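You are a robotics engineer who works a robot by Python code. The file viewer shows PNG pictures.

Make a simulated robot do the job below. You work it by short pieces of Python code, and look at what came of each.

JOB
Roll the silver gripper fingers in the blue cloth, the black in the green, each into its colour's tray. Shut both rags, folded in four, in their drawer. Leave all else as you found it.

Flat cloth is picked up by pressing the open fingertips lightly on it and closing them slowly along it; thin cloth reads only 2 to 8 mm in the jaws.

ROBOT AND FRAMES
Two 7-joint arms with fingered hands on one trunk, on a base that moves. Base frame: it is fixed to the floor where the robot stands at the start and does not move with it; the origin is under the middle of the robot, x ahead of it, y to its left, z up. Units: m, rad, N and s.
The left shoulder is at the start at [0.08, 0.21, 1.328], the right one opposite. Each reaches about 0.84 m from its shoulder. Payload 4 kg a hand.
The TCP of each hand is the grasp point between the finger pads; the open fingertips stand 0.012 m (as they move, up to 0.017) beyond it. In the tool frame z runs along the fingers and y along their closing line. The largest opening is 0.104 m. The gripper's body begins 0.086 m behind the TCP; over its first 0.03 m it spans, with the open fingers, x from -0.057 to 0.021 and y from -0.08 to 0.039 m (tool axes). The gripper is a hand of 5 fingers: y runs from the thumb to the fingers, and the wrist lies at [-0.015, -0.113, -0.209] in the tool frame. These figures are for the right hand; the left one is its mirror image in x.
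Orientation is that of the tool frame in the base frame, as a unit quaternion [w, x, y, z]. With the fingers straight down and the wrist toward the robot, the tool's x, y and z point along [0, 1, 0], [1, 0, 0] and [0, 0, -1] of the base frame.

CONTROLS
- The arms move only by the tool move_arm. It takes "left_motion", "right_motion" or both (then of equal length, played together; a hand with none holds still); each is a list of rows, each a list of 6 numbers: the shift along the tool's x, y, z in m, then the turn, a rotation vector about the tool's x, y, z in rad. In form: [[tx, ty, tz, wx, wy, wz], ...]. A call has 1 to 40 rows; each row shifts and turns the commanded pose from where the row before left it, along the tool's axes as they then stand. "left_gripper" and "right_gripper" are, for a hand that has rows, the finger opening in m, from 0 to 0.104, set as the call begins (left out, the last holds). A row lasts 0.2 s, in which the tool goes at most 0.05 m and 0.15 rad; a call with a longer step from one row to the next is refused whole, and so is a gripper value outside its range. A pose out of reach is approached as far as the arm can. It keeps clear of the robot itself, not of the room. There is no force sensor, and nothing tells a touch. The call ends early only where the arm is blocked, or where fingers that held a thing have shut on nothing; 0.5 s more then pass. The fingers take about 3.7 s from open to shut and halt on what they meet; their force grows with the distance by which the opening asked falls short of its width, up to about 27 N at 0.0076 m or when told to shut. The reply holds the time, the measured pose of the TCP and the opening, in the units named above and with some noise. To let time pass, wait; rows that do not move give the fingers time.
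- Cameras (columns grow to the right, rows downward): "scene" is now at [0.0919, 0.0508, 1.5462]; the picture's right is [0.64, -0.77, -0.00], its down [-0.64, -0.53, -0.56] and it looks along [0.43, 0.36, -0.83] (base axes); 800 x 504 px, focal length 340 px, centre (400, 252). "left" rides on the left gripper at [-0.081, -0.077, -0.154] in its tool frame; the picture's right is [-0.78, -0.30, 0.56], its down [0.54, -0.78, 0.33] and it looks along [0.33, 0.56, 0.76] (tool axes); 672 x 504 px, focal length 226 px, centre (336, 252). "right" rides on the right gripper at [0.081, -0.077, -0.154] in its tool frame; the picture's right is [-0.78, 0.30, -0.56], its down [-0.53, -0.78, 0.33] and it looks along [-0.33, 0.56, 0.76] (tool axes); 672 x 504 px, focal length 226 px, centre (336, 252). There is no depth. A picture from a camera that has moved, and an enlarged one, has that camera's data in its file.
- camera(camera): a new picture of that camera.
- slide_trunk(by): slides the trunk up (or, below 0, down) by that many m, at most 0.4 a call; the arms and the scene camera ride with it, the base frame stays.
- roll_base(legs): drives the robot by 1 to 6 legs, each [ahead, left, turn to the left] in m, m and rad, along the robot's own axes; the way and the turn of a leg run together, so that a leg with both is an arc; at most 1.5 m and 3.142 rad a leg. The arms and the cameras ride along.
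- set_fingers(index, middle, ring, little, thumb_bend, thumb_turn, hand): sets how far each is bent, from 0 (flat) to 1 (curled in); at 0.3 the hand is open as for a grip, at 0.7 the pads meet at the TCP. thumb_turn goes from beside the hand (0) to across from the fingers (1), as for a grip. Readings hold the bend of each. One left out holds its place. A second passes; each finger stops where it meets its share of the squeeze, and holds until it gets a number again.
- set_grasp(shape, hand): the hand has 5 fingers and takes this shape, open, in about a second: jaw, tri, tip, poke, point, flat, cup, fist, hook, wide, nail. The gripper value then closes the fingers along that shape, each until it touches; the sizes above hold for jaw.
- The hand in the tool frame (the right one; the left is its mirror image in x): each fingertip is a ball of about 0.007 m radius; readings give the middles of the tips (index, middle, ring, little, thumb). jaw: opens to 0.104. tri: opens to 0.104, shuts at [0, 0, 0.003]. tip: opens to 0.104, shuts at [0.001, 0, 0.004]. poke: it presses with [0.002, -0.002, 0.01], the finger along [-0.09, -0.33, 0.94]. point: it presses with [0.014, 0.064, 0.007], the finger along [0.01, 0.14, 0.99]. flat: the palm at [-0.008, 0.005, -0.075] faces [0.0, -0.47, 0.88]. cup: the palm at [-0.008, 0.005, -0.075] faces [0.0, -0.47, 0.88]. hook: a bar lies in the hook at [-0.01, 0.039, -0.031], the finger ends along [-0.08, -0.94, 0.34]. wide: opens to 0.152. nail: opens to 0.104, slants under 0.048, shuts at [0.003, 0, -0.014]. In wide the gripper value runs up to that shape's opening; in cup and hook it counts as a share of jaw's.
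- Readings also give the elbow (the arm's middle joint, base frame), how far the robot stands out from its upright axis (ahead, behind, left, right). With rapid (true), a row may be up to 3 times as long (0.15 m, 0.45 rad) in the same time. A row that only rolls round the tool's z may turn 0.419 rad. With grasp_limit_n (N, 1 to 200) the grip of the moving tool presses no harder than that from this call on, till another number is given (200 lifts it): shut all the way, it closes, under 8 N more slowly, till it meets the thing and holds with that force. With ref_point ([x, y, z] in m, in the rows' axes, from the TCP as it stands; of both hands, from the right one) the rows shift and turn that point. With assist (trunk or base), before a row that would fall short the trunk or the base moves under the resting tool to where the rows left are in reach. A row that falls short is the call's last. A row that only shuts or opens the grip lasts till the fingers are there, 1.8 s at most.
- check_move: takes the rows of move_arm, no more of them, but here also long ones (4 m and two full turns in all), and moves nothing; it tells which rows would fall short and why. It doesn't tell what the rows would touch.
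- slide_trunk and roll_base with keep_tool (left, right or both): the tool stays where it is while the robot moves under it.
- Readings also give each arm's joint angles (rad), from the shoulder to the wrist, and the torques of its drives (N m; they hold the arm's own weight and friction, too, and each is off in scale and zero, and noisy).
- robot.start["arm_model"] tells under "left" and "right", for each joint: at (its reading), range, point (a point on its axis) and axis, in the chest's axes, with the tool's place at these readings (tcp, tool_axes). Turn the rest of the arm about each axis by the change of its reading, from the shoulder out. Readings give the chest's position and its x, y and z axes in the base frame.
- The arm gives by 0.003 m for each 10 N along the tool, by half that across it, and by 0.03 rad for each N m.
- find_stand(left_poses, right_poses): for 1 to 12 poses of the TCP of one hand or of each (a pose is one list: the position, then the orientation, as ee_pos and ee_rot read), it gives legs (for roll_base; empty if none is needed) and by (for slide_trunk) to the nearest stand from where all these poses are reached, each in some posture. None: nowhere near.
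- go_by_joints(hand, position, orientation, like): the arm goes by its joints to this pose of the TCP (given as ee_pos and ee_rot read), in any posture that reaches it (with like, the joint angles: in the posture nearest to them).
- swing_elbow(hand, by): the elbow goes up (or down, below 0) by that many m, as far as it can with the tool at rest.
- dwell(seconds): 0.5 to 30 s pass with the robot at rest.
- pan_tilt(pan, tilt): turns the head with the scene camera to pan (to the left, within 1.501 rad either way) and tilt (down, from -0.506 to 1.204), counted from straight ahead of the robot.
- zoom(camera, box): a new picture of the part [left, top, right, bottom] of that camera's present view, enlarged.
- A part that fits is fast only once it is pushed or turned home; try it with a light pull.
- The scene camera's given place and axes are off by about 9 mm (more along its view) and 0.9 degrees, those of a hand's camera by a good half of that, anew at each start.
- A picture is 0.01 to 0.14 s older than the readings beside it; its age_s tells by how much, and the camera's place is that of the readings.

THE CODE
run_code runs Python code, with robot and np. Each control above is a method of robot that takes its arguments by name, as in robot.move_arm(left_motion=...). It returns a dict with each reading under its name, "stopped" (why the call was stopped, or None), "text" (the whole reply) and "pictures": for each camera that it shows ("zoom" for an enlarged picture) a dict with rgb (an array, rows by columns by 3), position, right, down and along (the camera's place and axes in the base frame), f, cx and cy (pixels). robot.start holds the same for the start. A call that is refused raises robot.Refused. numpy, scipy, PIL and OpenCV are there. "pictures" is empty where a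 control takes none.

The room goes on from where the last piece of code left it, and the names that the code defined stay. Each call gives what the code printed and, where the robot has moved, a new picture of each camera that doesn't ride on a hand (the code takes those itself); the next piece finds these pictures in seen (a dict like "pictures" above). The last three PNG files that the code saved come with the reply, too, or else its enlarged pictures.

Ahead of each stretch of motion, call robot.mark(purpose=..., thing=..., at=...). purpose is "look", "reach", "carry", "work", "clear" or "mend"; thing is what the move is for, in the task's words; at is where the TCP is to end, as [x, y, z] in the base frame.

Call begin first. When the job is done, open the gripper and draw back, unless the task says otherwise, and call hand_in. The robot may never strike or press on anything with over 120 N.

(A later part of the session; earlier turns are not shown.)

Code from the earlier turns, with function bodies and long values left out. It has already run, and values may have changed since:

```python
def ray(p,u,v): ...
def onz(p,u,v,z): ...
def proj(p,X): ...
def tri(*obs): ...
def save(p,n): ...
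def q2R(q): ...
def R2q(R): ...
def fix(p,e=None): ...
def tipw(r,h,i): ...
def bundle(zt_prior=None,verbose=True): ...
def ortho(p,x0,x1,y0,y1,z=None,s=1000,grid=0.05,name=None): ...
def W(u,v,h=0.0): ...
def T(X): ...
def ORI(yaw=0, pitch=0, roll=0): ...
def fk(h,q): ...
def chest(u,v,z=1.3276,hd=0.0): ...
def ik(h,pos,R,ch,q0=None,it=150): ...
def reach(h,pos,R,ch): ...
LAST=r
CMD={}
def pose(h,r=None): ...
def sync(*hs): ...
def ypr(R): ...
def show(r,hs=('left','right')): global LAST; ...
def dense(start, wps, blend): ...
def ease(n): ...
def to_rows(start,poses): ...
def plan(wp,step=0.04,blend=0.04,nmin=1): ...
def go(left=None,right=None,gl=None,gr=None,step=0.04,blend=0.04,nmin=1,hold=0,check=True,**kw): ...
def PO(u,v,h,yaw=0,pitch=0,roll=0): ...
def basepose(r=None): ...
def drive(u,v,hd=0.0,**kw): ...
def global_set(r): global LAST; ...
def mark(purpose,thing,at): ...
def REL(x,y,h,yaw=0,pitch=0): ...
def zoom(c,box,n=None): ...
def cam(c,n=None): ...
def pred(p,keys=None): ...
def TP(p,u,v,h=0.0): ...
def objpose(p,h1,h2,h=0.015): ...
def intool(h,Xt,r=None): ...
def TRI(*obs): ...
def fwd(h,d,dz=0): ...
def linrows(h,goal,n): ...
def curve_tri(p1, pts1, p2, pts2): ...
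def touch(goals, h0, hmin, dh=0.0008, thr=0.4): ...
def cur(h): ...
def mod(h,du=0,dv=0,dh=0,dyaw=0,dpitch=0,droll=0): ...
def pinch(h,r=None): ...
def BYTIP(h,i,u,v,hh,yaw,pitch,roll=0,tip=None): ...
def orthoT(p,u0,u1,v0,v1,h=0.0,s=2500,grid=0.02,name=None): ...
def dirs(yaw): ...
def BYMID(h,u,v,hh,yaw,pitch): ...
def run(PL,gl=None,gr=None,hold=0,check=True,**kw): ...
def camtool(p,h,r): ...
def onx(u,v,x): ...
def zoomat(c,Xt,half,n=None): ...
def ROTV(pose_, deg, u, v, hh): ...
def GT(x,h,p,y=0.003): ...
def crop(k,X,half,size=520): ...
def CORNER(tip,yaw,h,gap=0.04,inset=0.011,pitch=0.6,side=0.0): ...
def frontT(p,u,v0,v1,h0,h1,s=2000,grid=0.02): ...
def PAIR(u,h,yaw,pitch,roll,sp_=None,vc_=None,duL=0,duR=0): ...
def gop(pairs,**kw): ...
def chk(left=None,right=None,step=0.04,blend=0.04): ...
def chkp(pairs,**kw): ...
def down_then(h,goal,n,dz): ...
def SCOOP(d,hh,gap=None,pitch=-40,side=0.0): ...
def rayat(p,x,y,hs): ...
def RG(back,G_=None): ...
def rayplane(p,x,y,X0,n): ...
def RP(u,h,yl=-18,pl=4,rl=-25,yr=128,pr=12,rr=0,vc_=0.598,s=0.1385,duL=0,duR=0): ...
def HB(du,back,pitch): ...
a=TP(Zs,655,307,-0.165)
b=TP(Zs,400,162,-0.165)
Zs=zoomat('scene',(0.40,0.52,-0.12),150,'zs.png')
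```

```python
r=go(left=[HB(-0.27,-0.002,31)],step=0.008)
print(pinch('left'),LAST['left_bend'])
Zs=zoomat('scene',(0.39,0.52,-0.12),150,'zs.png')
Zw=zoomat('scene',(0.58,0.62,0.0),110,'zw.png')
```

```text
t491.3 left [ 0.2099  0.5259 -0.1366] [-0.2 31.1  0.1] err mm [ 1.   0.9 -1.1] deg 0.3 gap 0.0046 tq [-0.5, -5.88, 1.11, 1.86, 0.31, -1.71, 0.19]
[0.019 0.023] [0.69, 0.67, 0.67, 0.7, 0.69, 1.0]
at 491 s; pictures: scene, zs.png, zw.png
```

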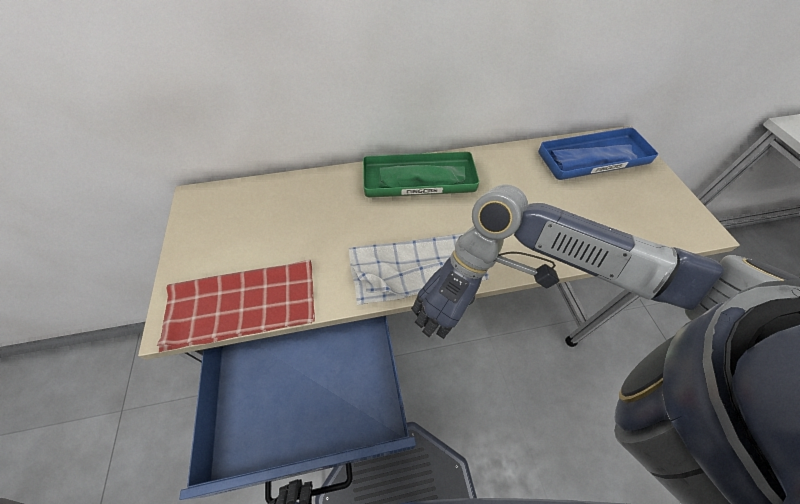

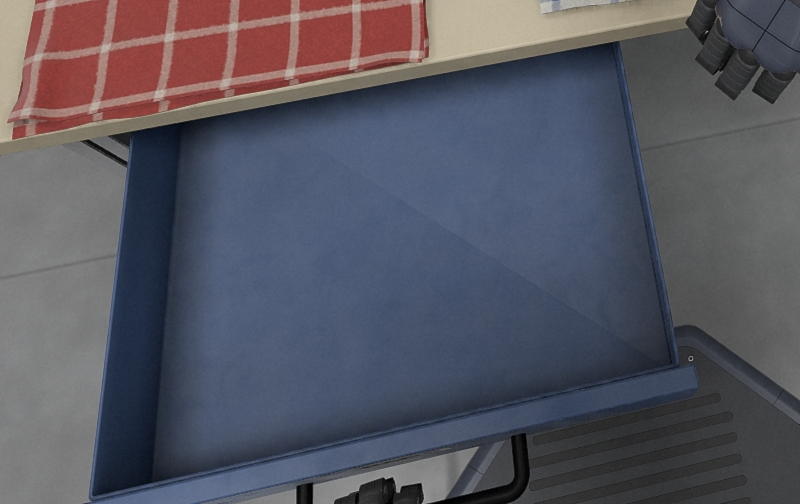

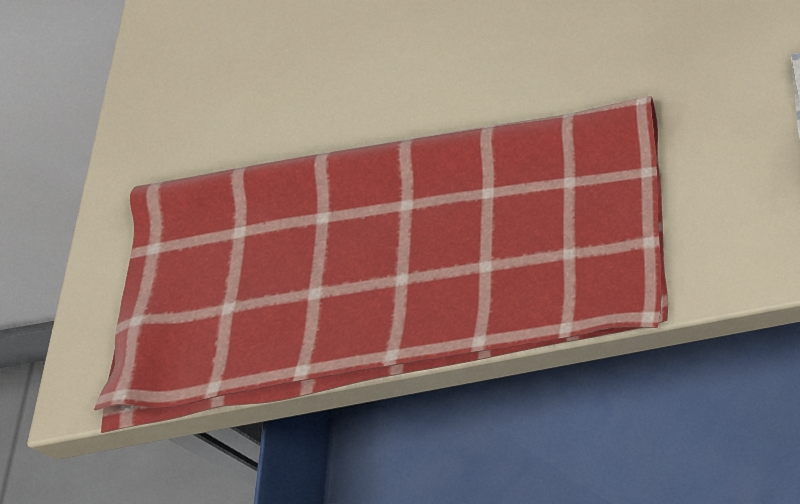

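```python
FL,FR,NR,NL=TP(Zw,133,187,0.008),TP(Zw,653,97,0.004),TP(Zw,667,322,0.001),TP(Zw,101,432,0.001)
print(FL,FR,NR,NL,'mid far',(FL+FR)/2,'mid near',(NL+NR)/2)
print('top near edge',TP(Zw,391,364,0.003),'col3',TP(Zw,405,205,0.003),TP(Zw,401,281,0.003),TP(Zw,391,356,0.003),'fold',TP(Zw,405,141,0.006))
print('left edge',TP(Zw,131,254,0.003),TP(Zw,115,330,0.003),'right edge',TP(Zw,660,171,0.002),TP(Zw,663,242,0.002))
for px in [(91,497),(132,137),(676,363),(616,45)]: print('rim',TP(Zs,*px,-0.088))
hL=PO(0.633,0.620,0.04,-90,0.6); hR=PO(0.532,0.622,0.04,90,0.6)
pl=[HB(-0.27,0.035,31),PO(0.23,0.56,0.02,-15,20),PO(0.45,0.66,0.11,-60,5),PO(0.62,0.64,0.09,-88,1),hL]
pr=[PO(0.47,0.45,0.11,100,0),PO(0.52,0.59,0.08,90,0.6),hR]
print(chk(left=pl,step=0.045)); print(chk(right=pr,step=0.045))
```

```text
[0.6552 0.7822 0.008 ] [0.6616 0.464  0.004 ] [0.5048 0.4653 0.001 ] [0.5014 0.7779 0.001 ] mid far [0.6584 0.6231 0.006 ] mid near [0.5031 0.6216 0.001 ]
top near edge [0.5093 0.6215 0.003 ] col3 [0.6126 0.6189 0.003 ] [0.5609 0.6186 0.003 ] [0.5142 0.6217 0.003 ] fold [0.6576 0.62   0.006 ]
left edge [0.6108 0.7788 0.003 ] [0.5618 0.7797 0.003 ] right edge [0.6065 0.4631 0.002 ] [0.5566 0.4643 0.002 ]
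rim [ 0.2629  0.7334 -0.088 ]
rim [ 0.5222  0.734  -0.088 ]
rim [ 0.2628  0.3129 -0.088 ]
rim [ 0.5235  0.3128 -0.088 ]
(True, 17, '')
(True, 12, '')
at 491 s; pictures: scene
```

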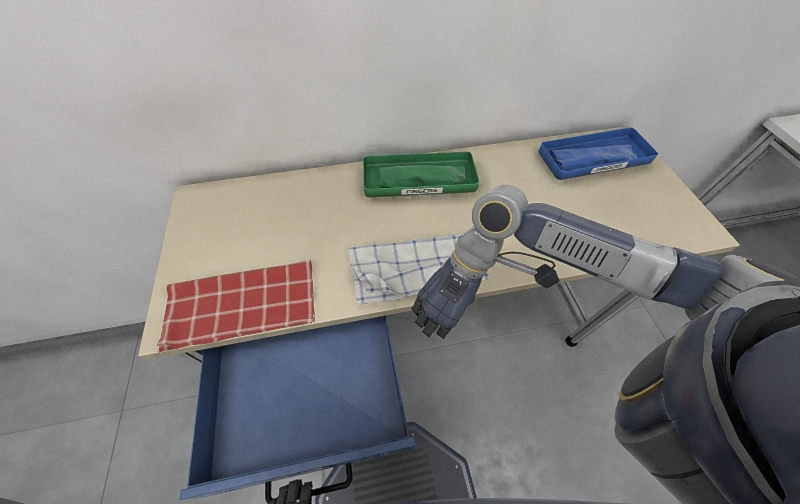

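```python
mark('clear','rags drawer',HB(-0.27,0.035,31)[0])
r=run({'left':linrows('left',CMD['left'],1)},gl=0.036,hold=4)
mark('reach','red rag',W(0.636,0.6215,0.005))
pl=[HB(-0.27,0.04,31),PO(0.23,0.56,0.02,-15,20),PO(0.45,0.67,0.11,-60,5),PO(0.625,0.635,0.085,-88,1),PO(0.636,0.6215,0.055,-90,0.6)]
pr=[PO(0.47,0.35,0.11,105,0),PO(0.522,0.49,0.075,90,0.6)]
r=go(left=pl,right=pr,gl=0.04,gr=0.04,step=0.045,blend=0.03)
r=go(left=[PO(0.636,0.6215,0.03,-90,0.6)],right=[PO(0.529,0.61,0.05,90,0.6),PO(0.530,0.6215,0.03,90,0.6)],step=0.035,blend=0.02)
for h in ('left','right'): print(LAST[h+'_joint angles'],T(LAST[h+'_elbow']),[np.round(T(tipw(LAST,h,i)),4) for i in range(5)])
Za=cam('left','za.png'); Zb=cam('right','zb.png')
```

```text
t493.6 left [ 0.2082  0.5254 -0.1357] [ 0.1 31.2  0. ] err mm [-0.6  0.4 -0.2] deg 0.2 gap 0.0371 tq [-0.03, -4.1, -0.16, 1.98, 0.54, -1.51, 0.05]
t498.4 left [0.6362 0.6215 0.0544] [-90.    0.5  -0. ] err mm [ 0.2 -0.  -0.6] deg 0.1 gap 0.0413 tq [-0.22, 12.64, 1.07, 4.89, 0.84, -0.18, 0.01]
t498.4 right [0.5217 0.4911 0.075 ] [90.1  0.5  0.1] err mm [-0.3  1.1  0. ] deg 0.2 gap 0.0381 tq [0.05, 10.97, 3.92, 4.32, 0.28, 0.7, -0.1]
t500.0 left [0.6362 0.6215 0.0288] [-90.    0.6  -0. ] err mm [ 0.2 -0.  -1.2] deg 0.0 gap 0.0413 tq [-0.2, 12.28, 1.08, 5.13, 0.82, -0.2, -0.01]
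t500.0 right [0.5303 0.6228 0.0297] [90.1  0.4  0.2] err mm [ 0.3  1.3 -0.3] deg 0.3 gap 0.0381 tq [0.04, 14.81, 2.5, 4.08, 0.32, 0.7, 0.0]
[0.433, 0.785, -0.26, 0.705, 0.815, -1.651, -1.841] [0.357  0.6605 0.2486] [array([0.6299, 0.5943, 0.0258]), array([0.6468, 0.5946, 0.0253]), array([0.6635, 0.5938, 0.0283]), array([0.6792, 0.5914, 0.042 ]), array([0.6371, 0.6498, 0.0255])]
[-0.449, 1.007, -1.218, 0.623, 1.417, -0.768, -0.761] [0.4127 0.2436 0.3076] [array([0.5235, 0.6493, 0.0263]), array([0.5414, 0.6497, 0.0257]), array([0.5575, 0.6511, 0.0295]), array([0.5722, 0.6527, 0.0421]), array([0.5306, 0.5949, 0.0265])]
at 500 s; pictures: scene, za.png, zb.png
```

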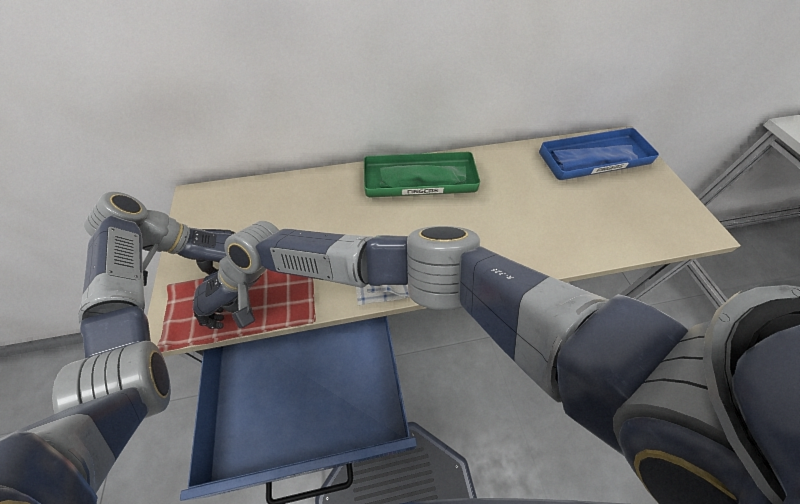

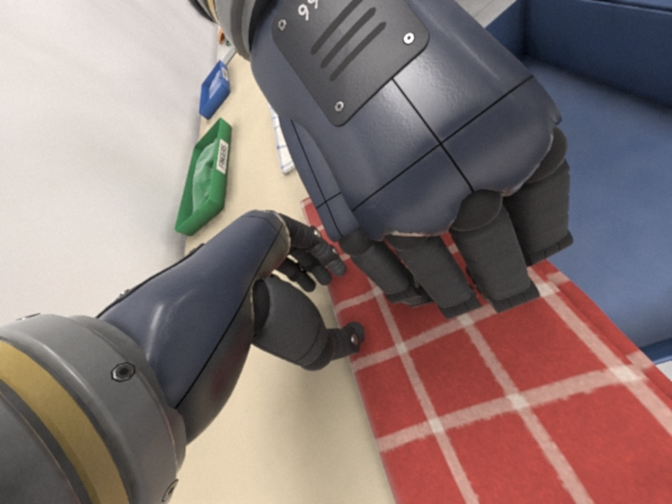

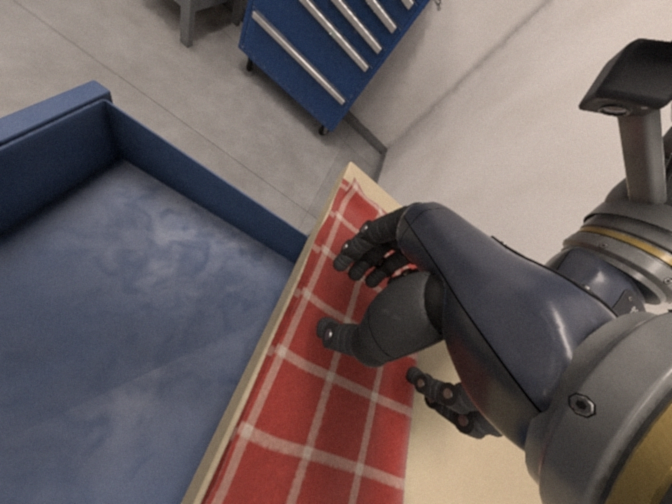

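```python
print('floor corner',[np.round(TP(Zb,120,158,h),4) for h in (-0.16,-0.165,-0.17)]); print('rim corner',[np.round(TP(Zb,106,101,h),4) for h in (-0.085,-0.09)])
print('scene floor L',[np.round(TP(Zs,155,470,h),4) for h in (-0.16,-0.165,-0.17)])
def FP(uf,v,h,un=None,dv=0.0,pL=0.6,pR=0.6,sp_=0.106):
    return PO(uf,v,h,-90,pL),PO(uf-sp_,v+dv,h,90,pR)
hf=-0.166
P_=[FP(0.636,0.6215,0.005),FP(0.636,0.6215,0.17),FP(0.42,0.69,0.17),FP(0.418,0.69,hf+0.17),FP(0.418,0.63,hf+0.11),FP(0.418,0.555,hf+0.02)]
print(chkp(P_,step=0.045,blend=0.02))
```

```text
floor corner [array([ 0.2667,  0.7241, -0.16  ]), array([ 0.264 ,  0.7267, -0.165 ]), array([ 0.2613,  0.7293, -0.17  ])]
rim corner [array([ 0.2574,  0.7337, -0.085 ]), array([ 0.2538,  0.7372, -0.09  ])]
scene floor L [array([ 0.277 ,  0.7231, -0.16  ]), array([ 0.2774,  0.7253, -0.165 ]), array([ 0.2779,  0.7276, -0.17  ])]
(True, 19, '')
at 500 s; pictures: scene
```

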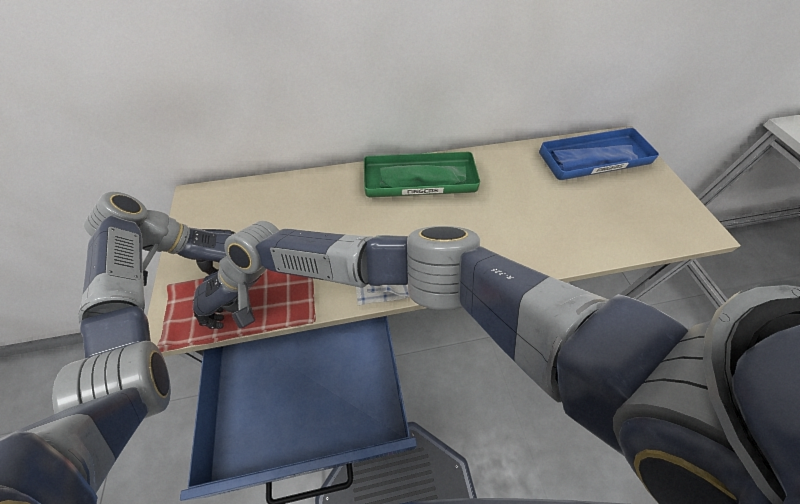

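```python
r=gop([FP(0.636,0.6215,0.0045,dv=-0.001)],gl=0.045,gr=0.045,step=0.01)
for h in ('left','right'): print([np.round(T(tipw(LAST,h,i)),4) for i in range(5)])
r=run({'left':linrows('left',CMD['left'],6),'right':linrows('right',CMD['right'],6)},gl=0,gr=0,hold=3,grasp_limit_n=16)
for h in ('left','right'): print(pinch(h),LAST[h+'_bend'],[np.round(T(tipw(LAST,h,i)),4) for i in range(5)])
Za=zoomat('left',(0.60,0.62,0.01),130,'za.png'); Zb=zoomat('right',(0.535,0.62,0.01),110,'zb.png'); Zs=zoomat('scene',(0.56,0.62,0.01),100,'zs.png')
```

```text
t501.3 left [0.6362 0.622  0.0079] [-90.    0.5   0.2] err mm [0.2 0.5 3.4] deg 0.2 gap 0.0458 tq [-0.6, 10.11, 0.23, 3.32, 0.14, 0.32, -0.05]
t501.3 right [0.5301 0.6222 0.0089] [90.   0.7  0.1] err mm [0.1 1.7 4.4] deg 0.1 gap 0.0444 tq [-1.4, 11.11, 0.9, 1.91, 0.04, -0.01, -0.19]
[array([0.6298, 0.5923, 0.0044]), array([0.6473, 0.5934, 0.0047]), array([0.6633, 0.5923, 0.0086]), array([0.6799, 0.5898, 0.0206]), array([0.6364, 0.6527, 0.0048])]
[array([0.5243, 0.6509, 0.0054]), array([0.5408, 0.6514, 0.0056]), array([0.5584, 0.6524, 0.0091]), array([0.5713, 0.653 , 0.0212]), array([0.5305, 0.5911, 0.0057])]
t505.4 left [0.6365 0.6223 0.0085] [-90.    0.5   0.3] err mm [0.5 0.8 4. ] deg 0.3 gap 0.0 tq [-0.52, 9.64, 0.27, 3.08, 0.19, 0.39, -0.08]
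t505.4 right [0.5301 0.6227 0.0095] [90.1  0.5  0.1] err mm [0.1 2.2 5. ] deg 0.2 gap 0.0 tq [-0.68, 10.42, 0.7, 1.87, -0.07, 0.0, -0.15]
[0.0157 0.0201] [0.7, 0.71, 0.72, 0.72, 0.68, 1.0] [array([0.6327, 0.6181, 0.0043]), array([0.6485, 0.6183, 0.0048]), array([0.663 , 0.6224, 0.0096]), array([0.68  , 0.6205, 0.0221]), array([0.6354, 0.6335, 0.0055])]
[0.0169 0.018 ] [0.7, 0.71, 0.71, 0.72, 0.68, 1.0] [array([0.5266, 0.6249, 0.0051]), array([0.5415, 0.6246, 0.0056]), array([0.5577, 0.6235, 0.0083]), array([0.572 , 0.6247, 0.0227]), array([0.5324, 0.6091, 0.0055])]
at 505 s; pictures: scene, za.png, zb.png, zs.png
```

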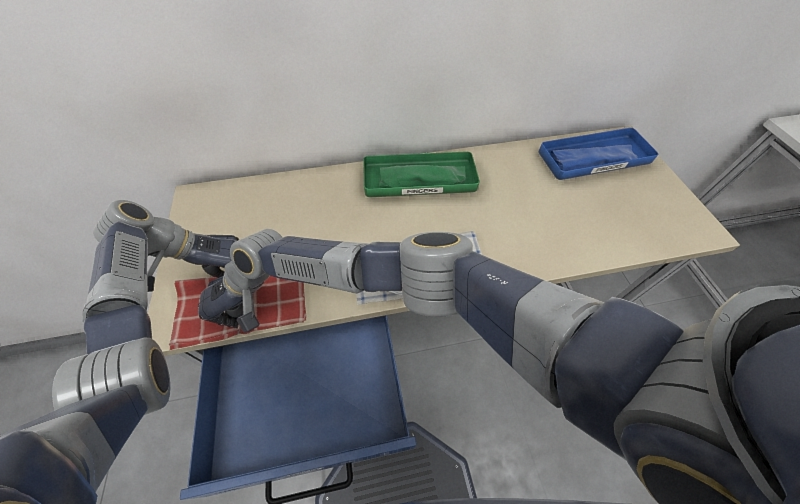

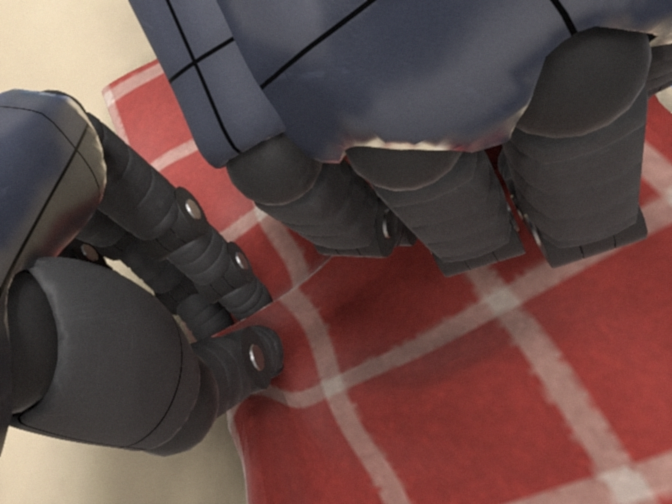

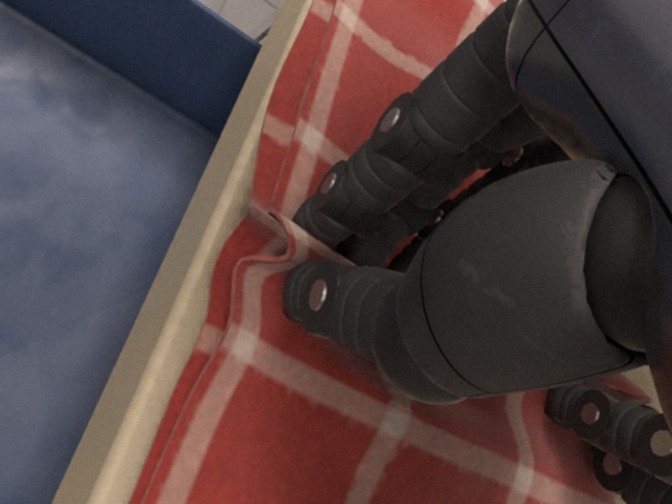

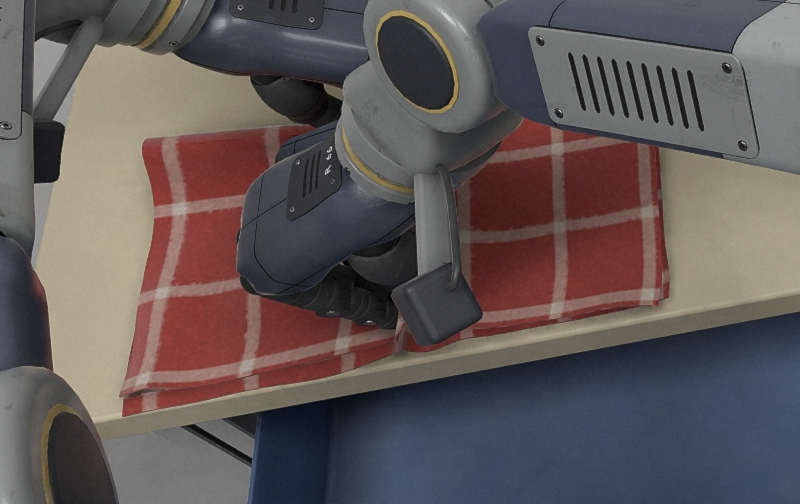

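```python
mark('work','red rag',W(0.636,0.6215,0.17))
r=gop([FP(0.636,0.6215,0.06,dv=0.003)],step=0.014)
for h in ('left','right'): print(pinch(h))
Zb=zoomat('right',(0.52,0.62,0.04),130,'zb.png'); Zs=zoomat('scene',(0.54,0.62,0.03),90,'zs.png')
```

```text
t507.1 left [0.6356 0.6221 0.0595] [-90.    0.6  -0. ] err mm [-0.4  0.6 -0.5] deg 0.0 gap 0.0 tq [-0.41, 12.45, 1.02, 4.79, 0.82, -0.09, 0.0]
t507.1 right [0.5304 0.6254 0.0594] [90.1  0.5  0.2] err mm [ 0.4  0.9 -0.6] deg 0.3 gap 0.0 tq [-1.02, 15.8, 3.52, 3.58, 0.49, 0.57, -0.07]
[0.0165 0.0195]
[0.0169 0.018 ]
at 507 s; pictures: scene, zb.png, zs.png
```

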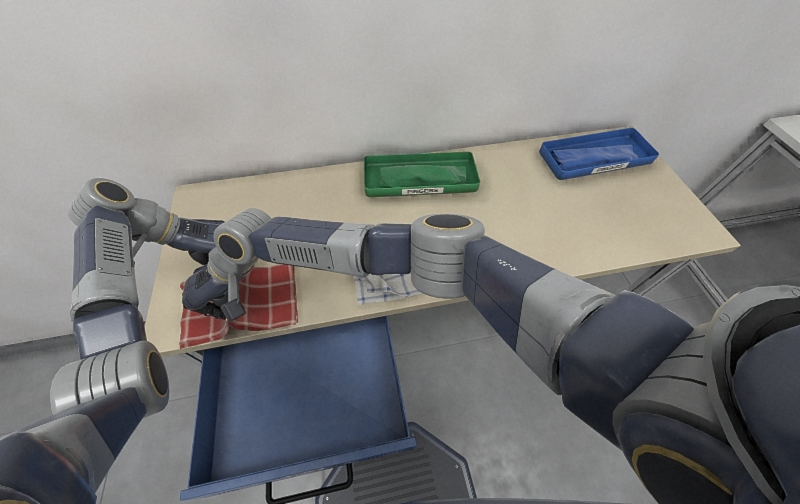

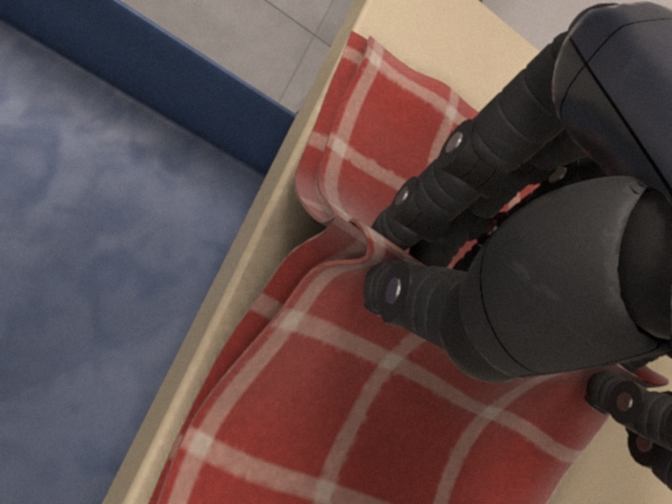

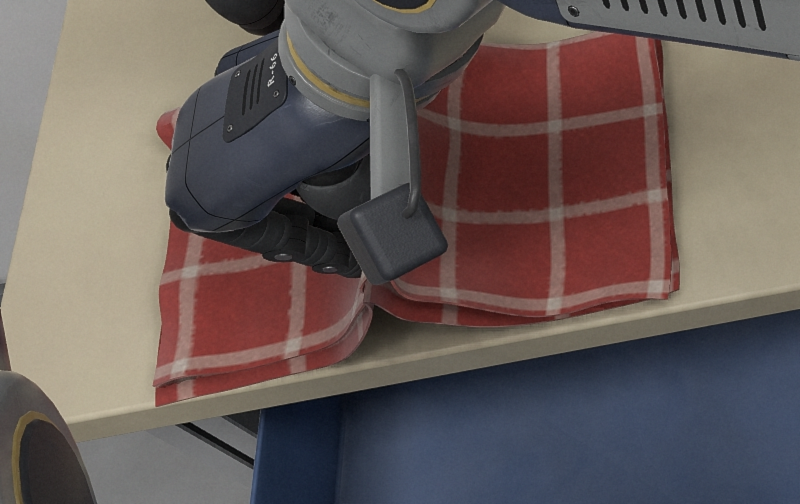

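```python
mark('carry','red rag',W(0.418,0.555,hf+0.02))
P_=[FP(0.636,0.6215,0.19,dv=0.003),FP(0.43,0.665,0.18,dv=0.003),FP(0.418,0.675,0.03,dv=0.003)]
print(chkp(P_,step=0.025,blend=0.03))
r=gop(P_,step=0.025,blend=0.03,hold=2)
for h in ('left','right'): print(pinch(h))
Zb=cam('right','zb.png'); Za=cam('left','za.png'); Zs=zoomat('scene',(0.36,0.66,-0.05),110,'zs.png')
```

```text
(True, 21, '')
t512.1 left [0.4176 0.6749 0.0293] [-89.9   0.6  -0. ] err mm [-0.4 -0.1 -0.7] deg 0.1 gap 0.0 tq [0.19, 5.71, 2.1, 4.46, 0.75, -0.21, -0.03]
t512.1 right [0.3118 0.6795 0.0301] [90.1  0.4  0.1] err mm [-0.2  1.5  0.1] deg 0.3 gap 0.0 tq [-0.31, 12.8, 4.03, 4.03, -0.14, 0.75, -0.02]
[0.0165 0.0195]
[0.0169 0.018 ]
at 513 s; pictures: scene, zb.png, za.png, zs.png
```

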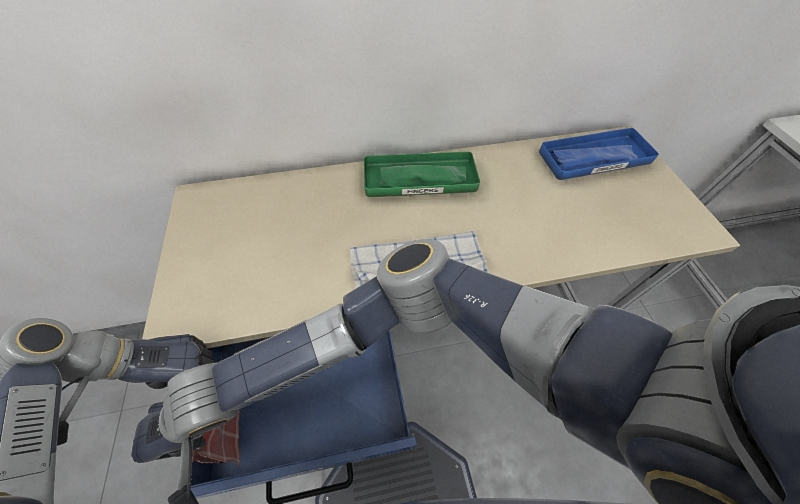

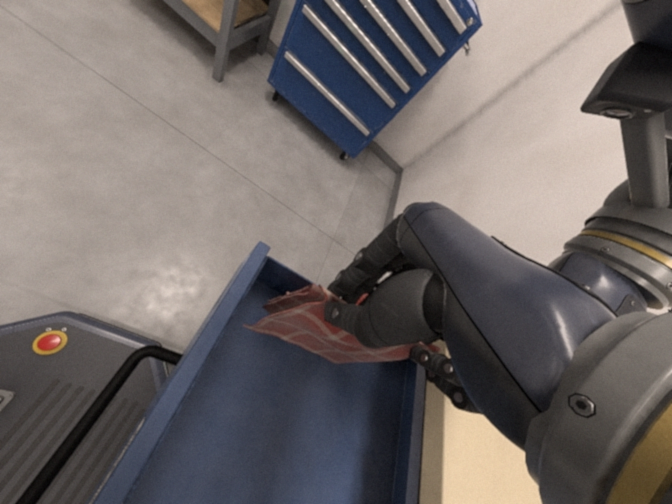

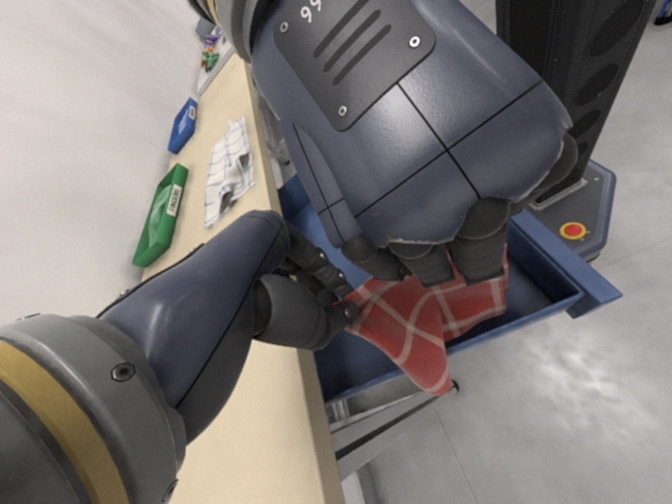

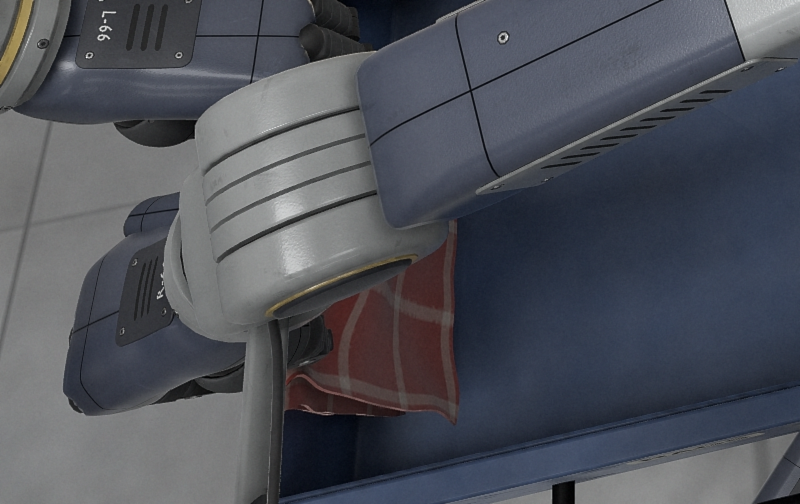

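```python
Zb=zoom('right',[230,250,450,415],'zb.png'); Za=zoom('left',[320,230,560,410],'za.png'); Zs=zoomat('scene',(0.37,0.64,-0.09),70,'zs.png')
```

```text
at 513 s; pictures: zb.png, za.png, zs.png
```

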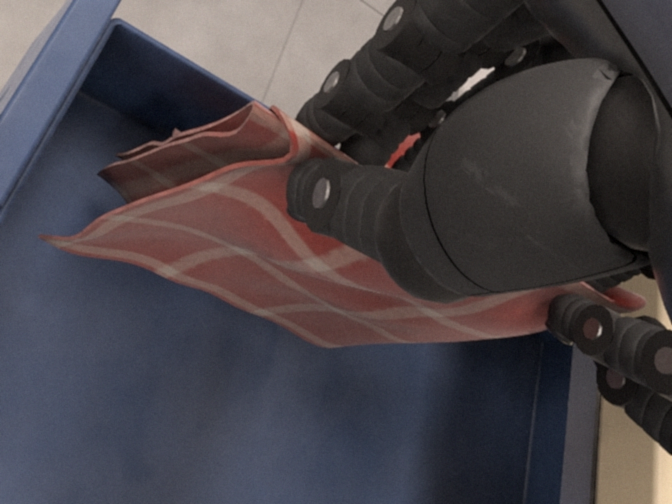

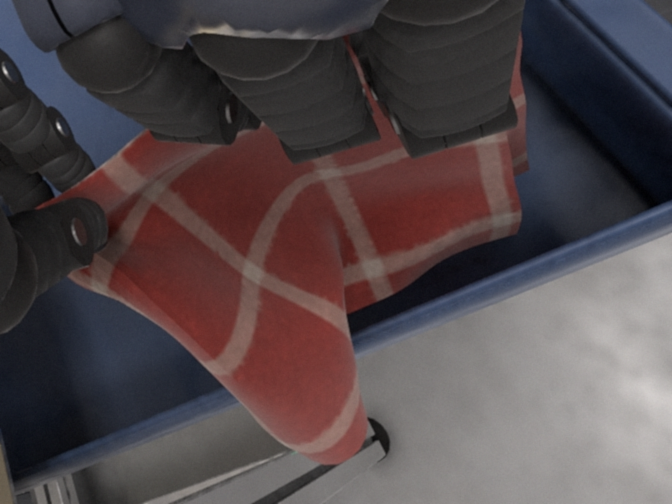

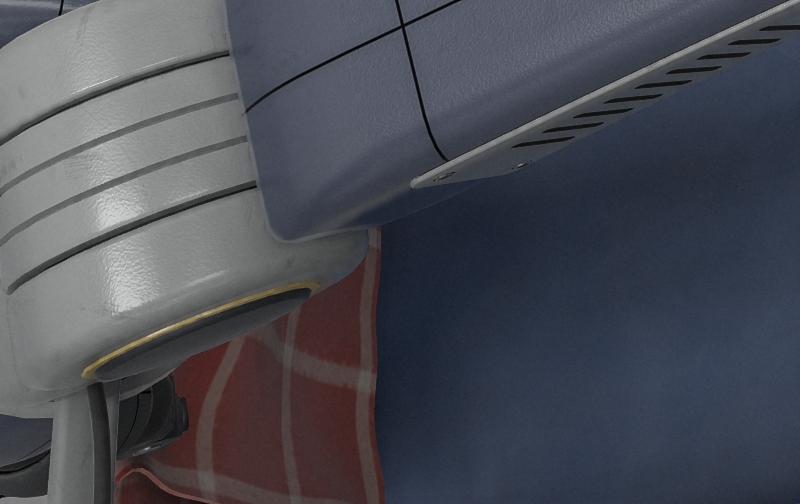

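```python
print(TP(Zb,42,238,-0.12),TP(Zb,327,347,-0.12),TP(Zb,98,174,-0.12),TP(Za,335,462,-0.085))
P_=[FP(0.418,0.672,-0.005,dv=0.003),FP(0.418,0.615,-0.055,dv=0.003),FP(0.418,0.562,-0.102,dv=0.003),FP(0.418,0.535,-0.128,dv=0.003)]
print(chkp(P_,step=0.014,blend=0.015))
r=gop(P_,step=0.014,blend=0.015)
for h in ('left','right'): print(pinch(h),LAST[h+'_joint angles'])
Zb=cam('right','zb.png'); Za=cam('left','za.png'); Zs=zoomat('scene',(0.36,0.60,-0.15),100,'zs.png')
```

```text
[ 0.2855  0.6519 -0.12  ] [ 0.4276  0.6599 -0.12  ] [ 0.2937  0.6835 -0.12  ] [ 0.4098  0.7618 -0.085 ]
(True, 18, '')
t517.5 left [ 0.4175  0.5351 -0.1285] [-90.    0.5  -0. ] err mm [-0.5  0.1 -0.5] deg 0.1 gap 0.0 tq [-0.34, 2.95, 1.56, 4.85, 0.77, -0.17, 0.01]
t517.5 right [ 0.312   0.5395 -0.1274] [90.   0.4  0.2] err mm [-0.   1.5  0.6] deg 0.3 gap 0.0 tq [-0.64, 8.22, 2.83, 4.45, 0.0, 0.81, -0.08]
[0.0165 0.0195] [1.637, 0.335, -1.847, 1.196, 1.073, -1.183, -1.806]
[0.0169 0.018 ] [-0.18, 0.613, -1.847, 1.049, 0.6, -0.346, 0.168]
at 518 s; pictures: scene, zb.png, za.png, zs.png
```

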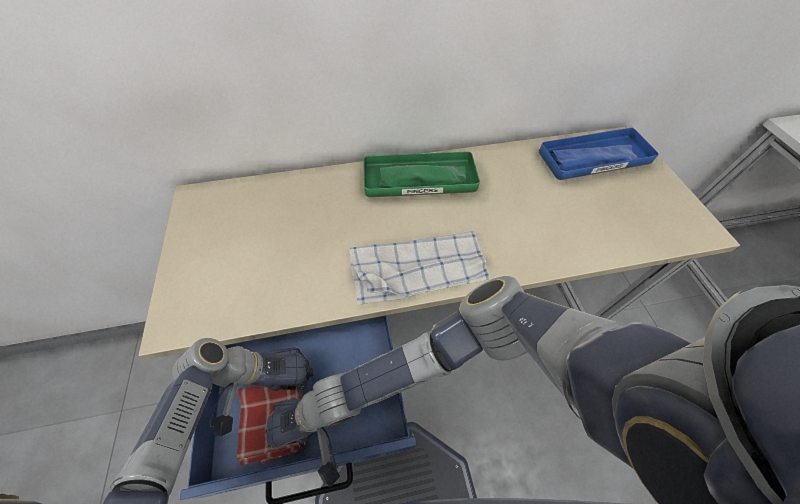

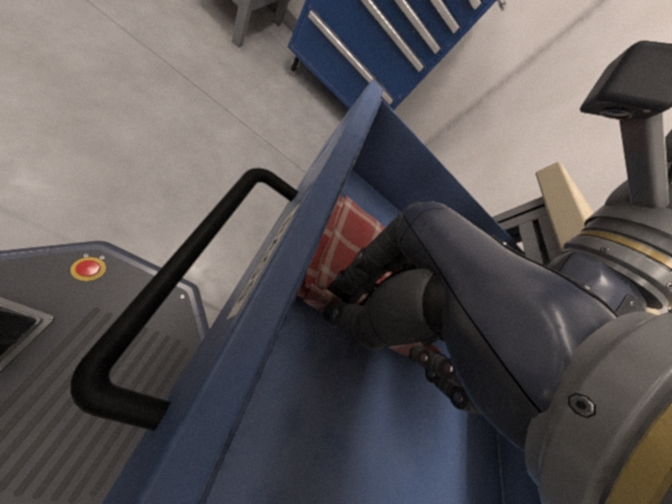

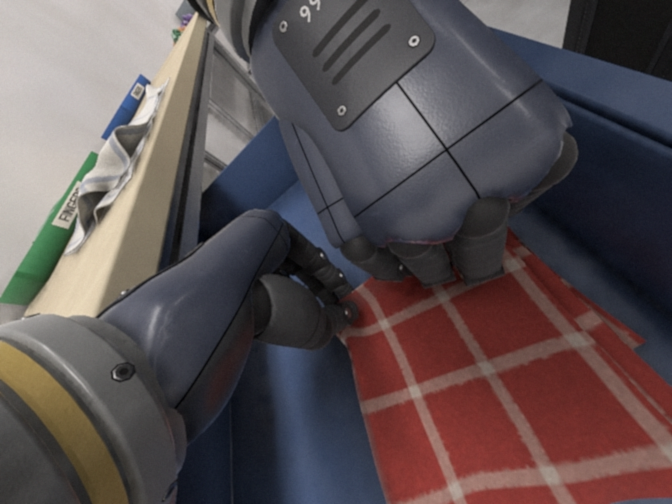

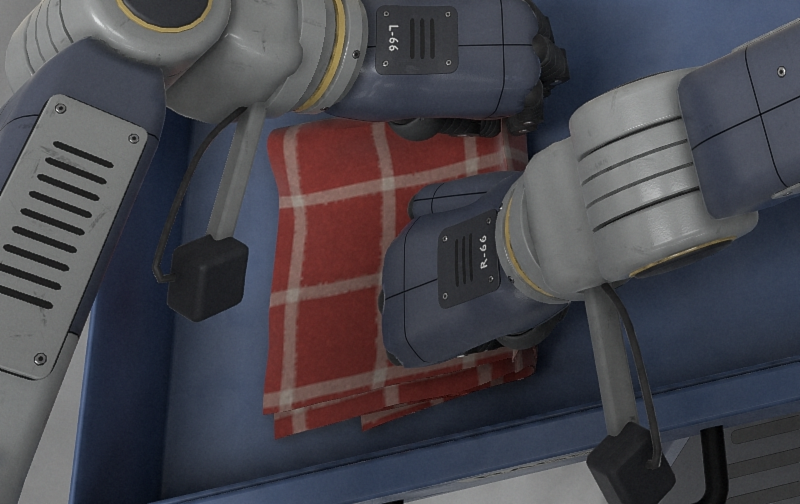

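```python
for n,px in [('top corner',(263,414)),('2nd corner',(276,440)),('bottom corner',(363,429)),('far corner',(268,132))]: print(n,TP(Zs,*px,-0.16))
print(TRI((Zs,363,429),(Za,645,341)))
Zs=zoomat('scene',(0.29,0.59,-0.15),45,'zs.png'); Zb=zoom('right',[270,185,450,370],'zb.png'); Za=zoom('left',[480,220,672,400],'za.png')
```

```text
top corner [ 0.2977  0.6755 -0.16  ]
2nd corner [ 0.2842  0.6681 -0.16  ]
bottom corner [ 0.2802  0.6234 -0.16  ]
far corner [ 0.4432  0.6812 -0.16  ]
(array([ 0.2802,  0.6252, -0.1634]), [[-1.4, 1.1], [-2.3, -0.8]])
at 518 s; pictures: zs.png, zb.png, za.png
```

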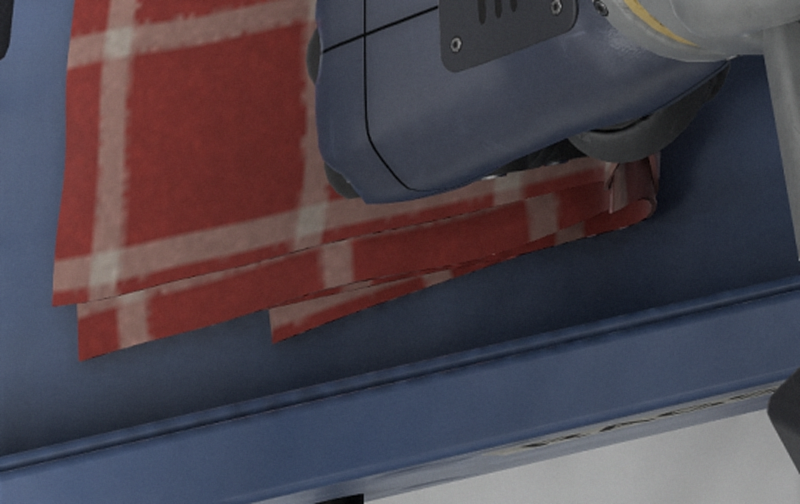

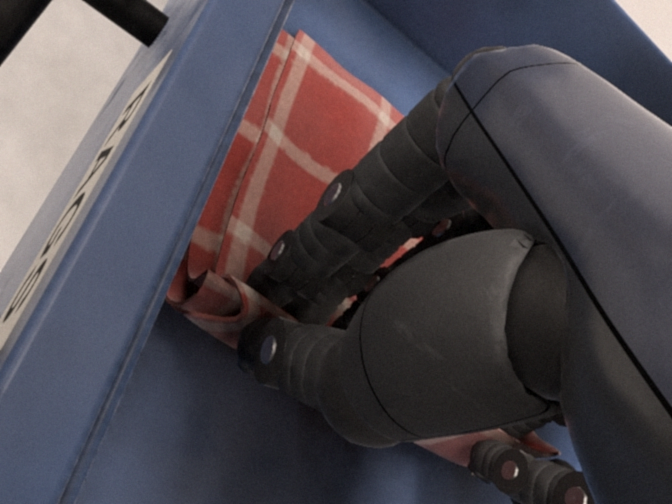

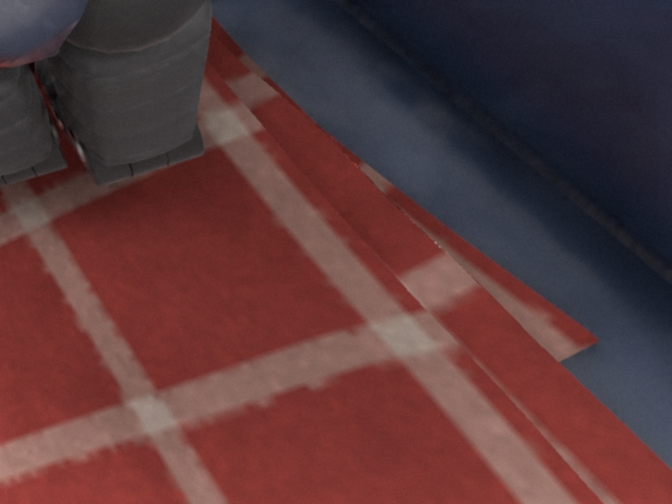

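```python
P_=[FP(0.419,0.508,-0.141,dv=0.003),FP(0.420,0.488,-0.148,dv=0.003)]
r=gop(P_,step=0.01,blend=0.008)
Zs=zoomat('scene',(0.33,0.56,-0.15),75,'zs.png'); Zb=zoom('right',[270,185,450,370],'zb.png'); Za=cam('left','za.png')
```

```text
t519.8 left [ 0.4201  0.4879 -0.1487] [-90.    0.5  -0. ] err mm [ 0.1 -0.1 -0.7] deg 0.1 gap 0.0 tq [-0.45, 2.22, 1.27, 4.5, 0.76, -0.03, -0.04]
t519.8 right [ 0.3141  0.4921 -0.1468] [90.   0.5  0.1] err mm [0.1 1.1 1.2] deg 0.2 gap 0.0 tq [-0.65, 6.56, 1.91, 4.11, 0.01, 0.52, -0.06]
at 520 s; pictures: scene, zs.png, zb.png, za.png
```

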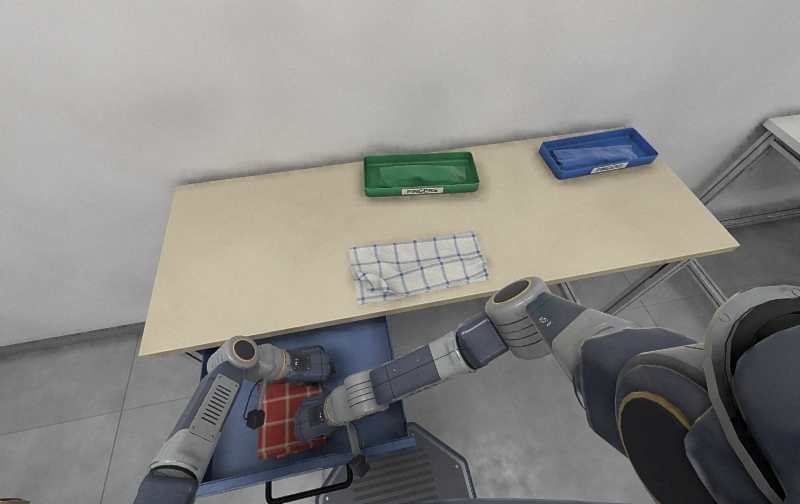

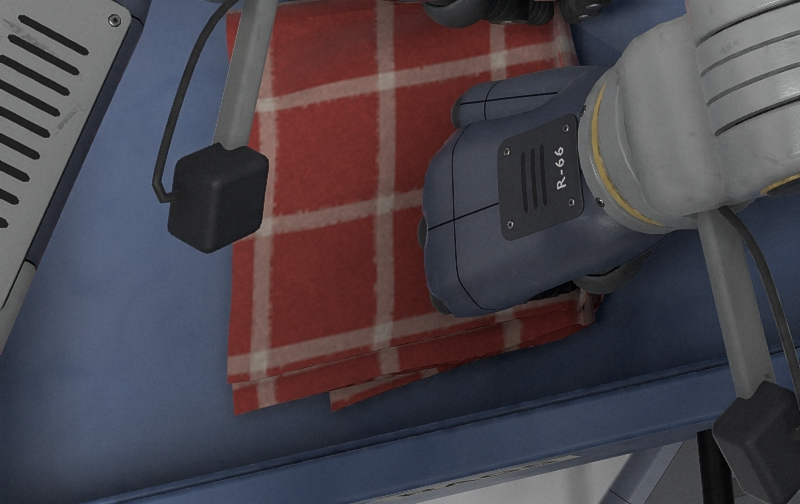

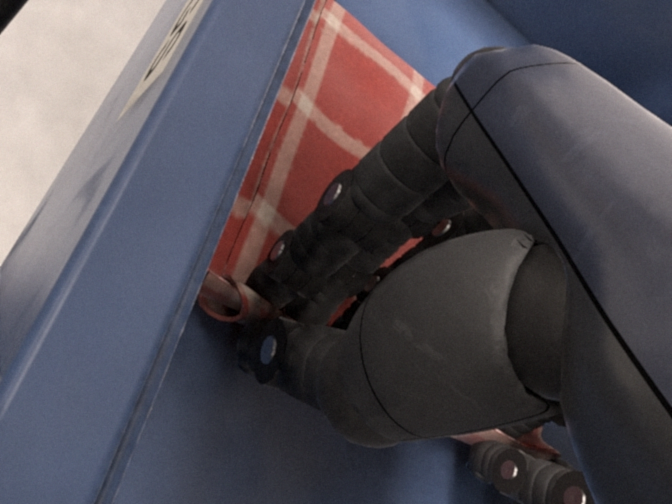

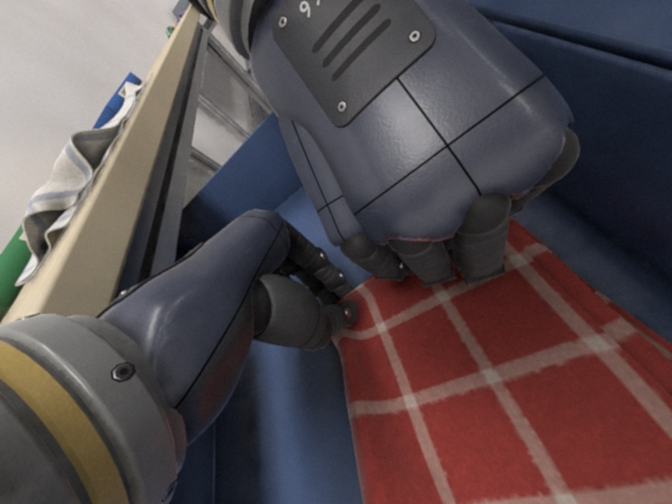

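```python
def FT(v,h,tilt=0.0,uf=0.42): return FP(uf,v,h,dv=0.003,pL=0.6-tilt,pR=0.6+tilt)
P_=[FT(0.56,-0.06),FT(0.66,0.09),FT(0.778,0.09),FT(0.778,0.03)]
P2_=[FT(0.70,-0.04,12),FT(0.65,-0.085,20),FT(0.60,-0.125,20),FT(0.565,-0.145,20)]
print(chkp(P_,step=0.028,blend=0.03),chkp(P_+P2_,step=0.045,blend=0.03))
```

```text
(True, 18, '') (True, 18, '')
at 520 s; pictures: scene
```

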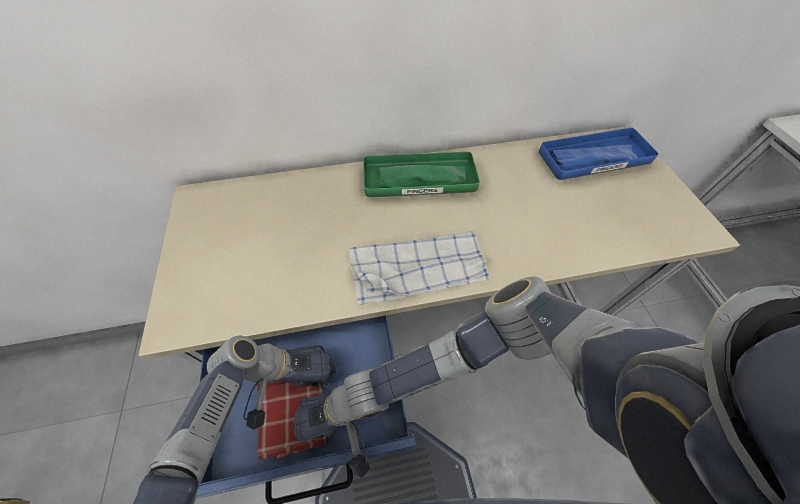

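```python
mark('mend','red rag',W(0.42,0.565,-0.145))
r=gop(P_,step=0.025,blend=0.03,hold=1)
for h in ('left','right'): print(pinch(h))
Zb=zoom('right',[200,220,480,430],'zb.png'); Za=cam('left','za.png')
```

```text
t524.7 left [0.4203 0.7781 0.0293] [-90.    0.6  -0. ] err mm [ 0.3  0.1 -0.7] deg 0.0 gap 0.0 tq [-0.32, 9.15, 3.22, 3.52, 0.73, -0.2, 0.06]
t524.7 right [0.3149 0.7824 0.0299] [90.   0.4  0.2] err mm [ 0.9  1.4 -0.1] deg 0.3 gap 0.0 tq [-0.23, 16.7, 1.55, 3.63, 0.09, 0.73, -0.03]
[0.0155 0.0198]
[0.0169 0.018 ]
at 525 s; pictures: scene, zb.png, za.png
```

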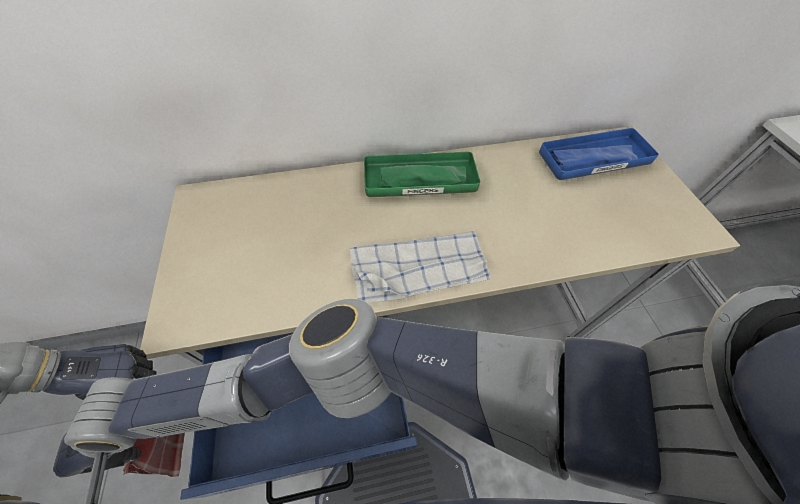

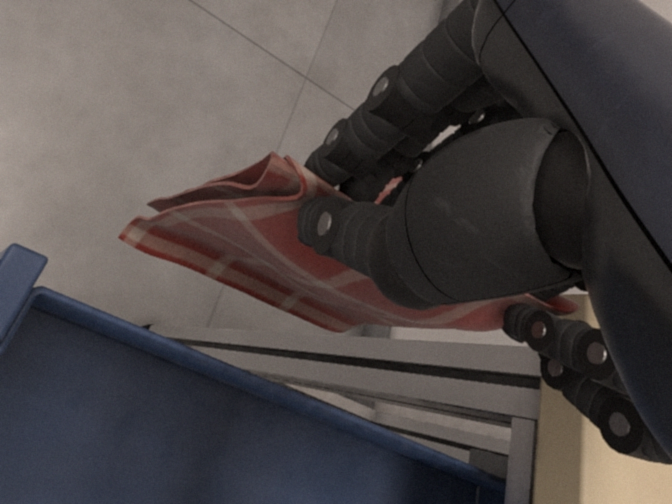

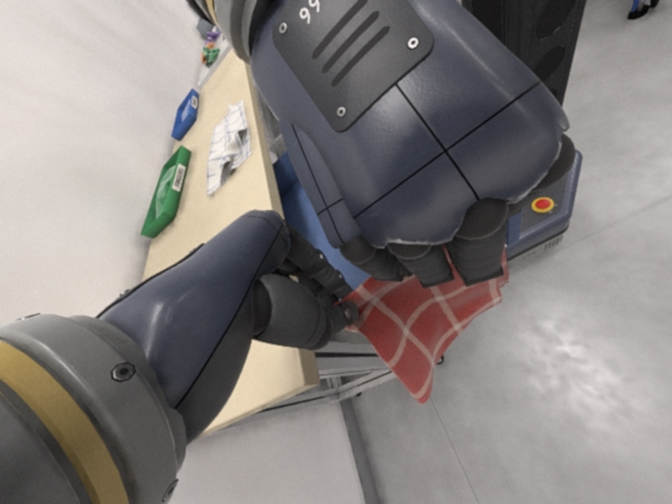

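```python
r=gop([FT(0.745,-0.015,5),FT(0.69,-0.052,14),FT(0.635,-0.088,22)],step=0.016,blend=0.02)
Zs=zoomat('scene',(0.34,0.70,-0.09),75,'zs.png'); Zb=zoom('right',[200,150,480,360],'zb.png'); Za=cam('left','za.png')
```

```text
t530.6 left [ 0.4201  0.6352 -0.0879] [-89.9 -21.3   0.2] err mm [0.1 0.2 0.1] deg 0.2 gap 0.0 tq [-0.09, 4.5, 2.21, 4.64, 0.38, 0.17, 0.0]
t530.6 right [ 0.3141  0.6393 -0.0881] [90.1 22.5 -0. ] err mm [ 0.1  1.3 -0.1] deg 0.2 gap 0.0 tq [-0.76, 9.45, 2.69, 4.48, 0.01, 1.14, -0.04]
at 531 s; pictures: scene, zs.png, zb.png, za.png
```

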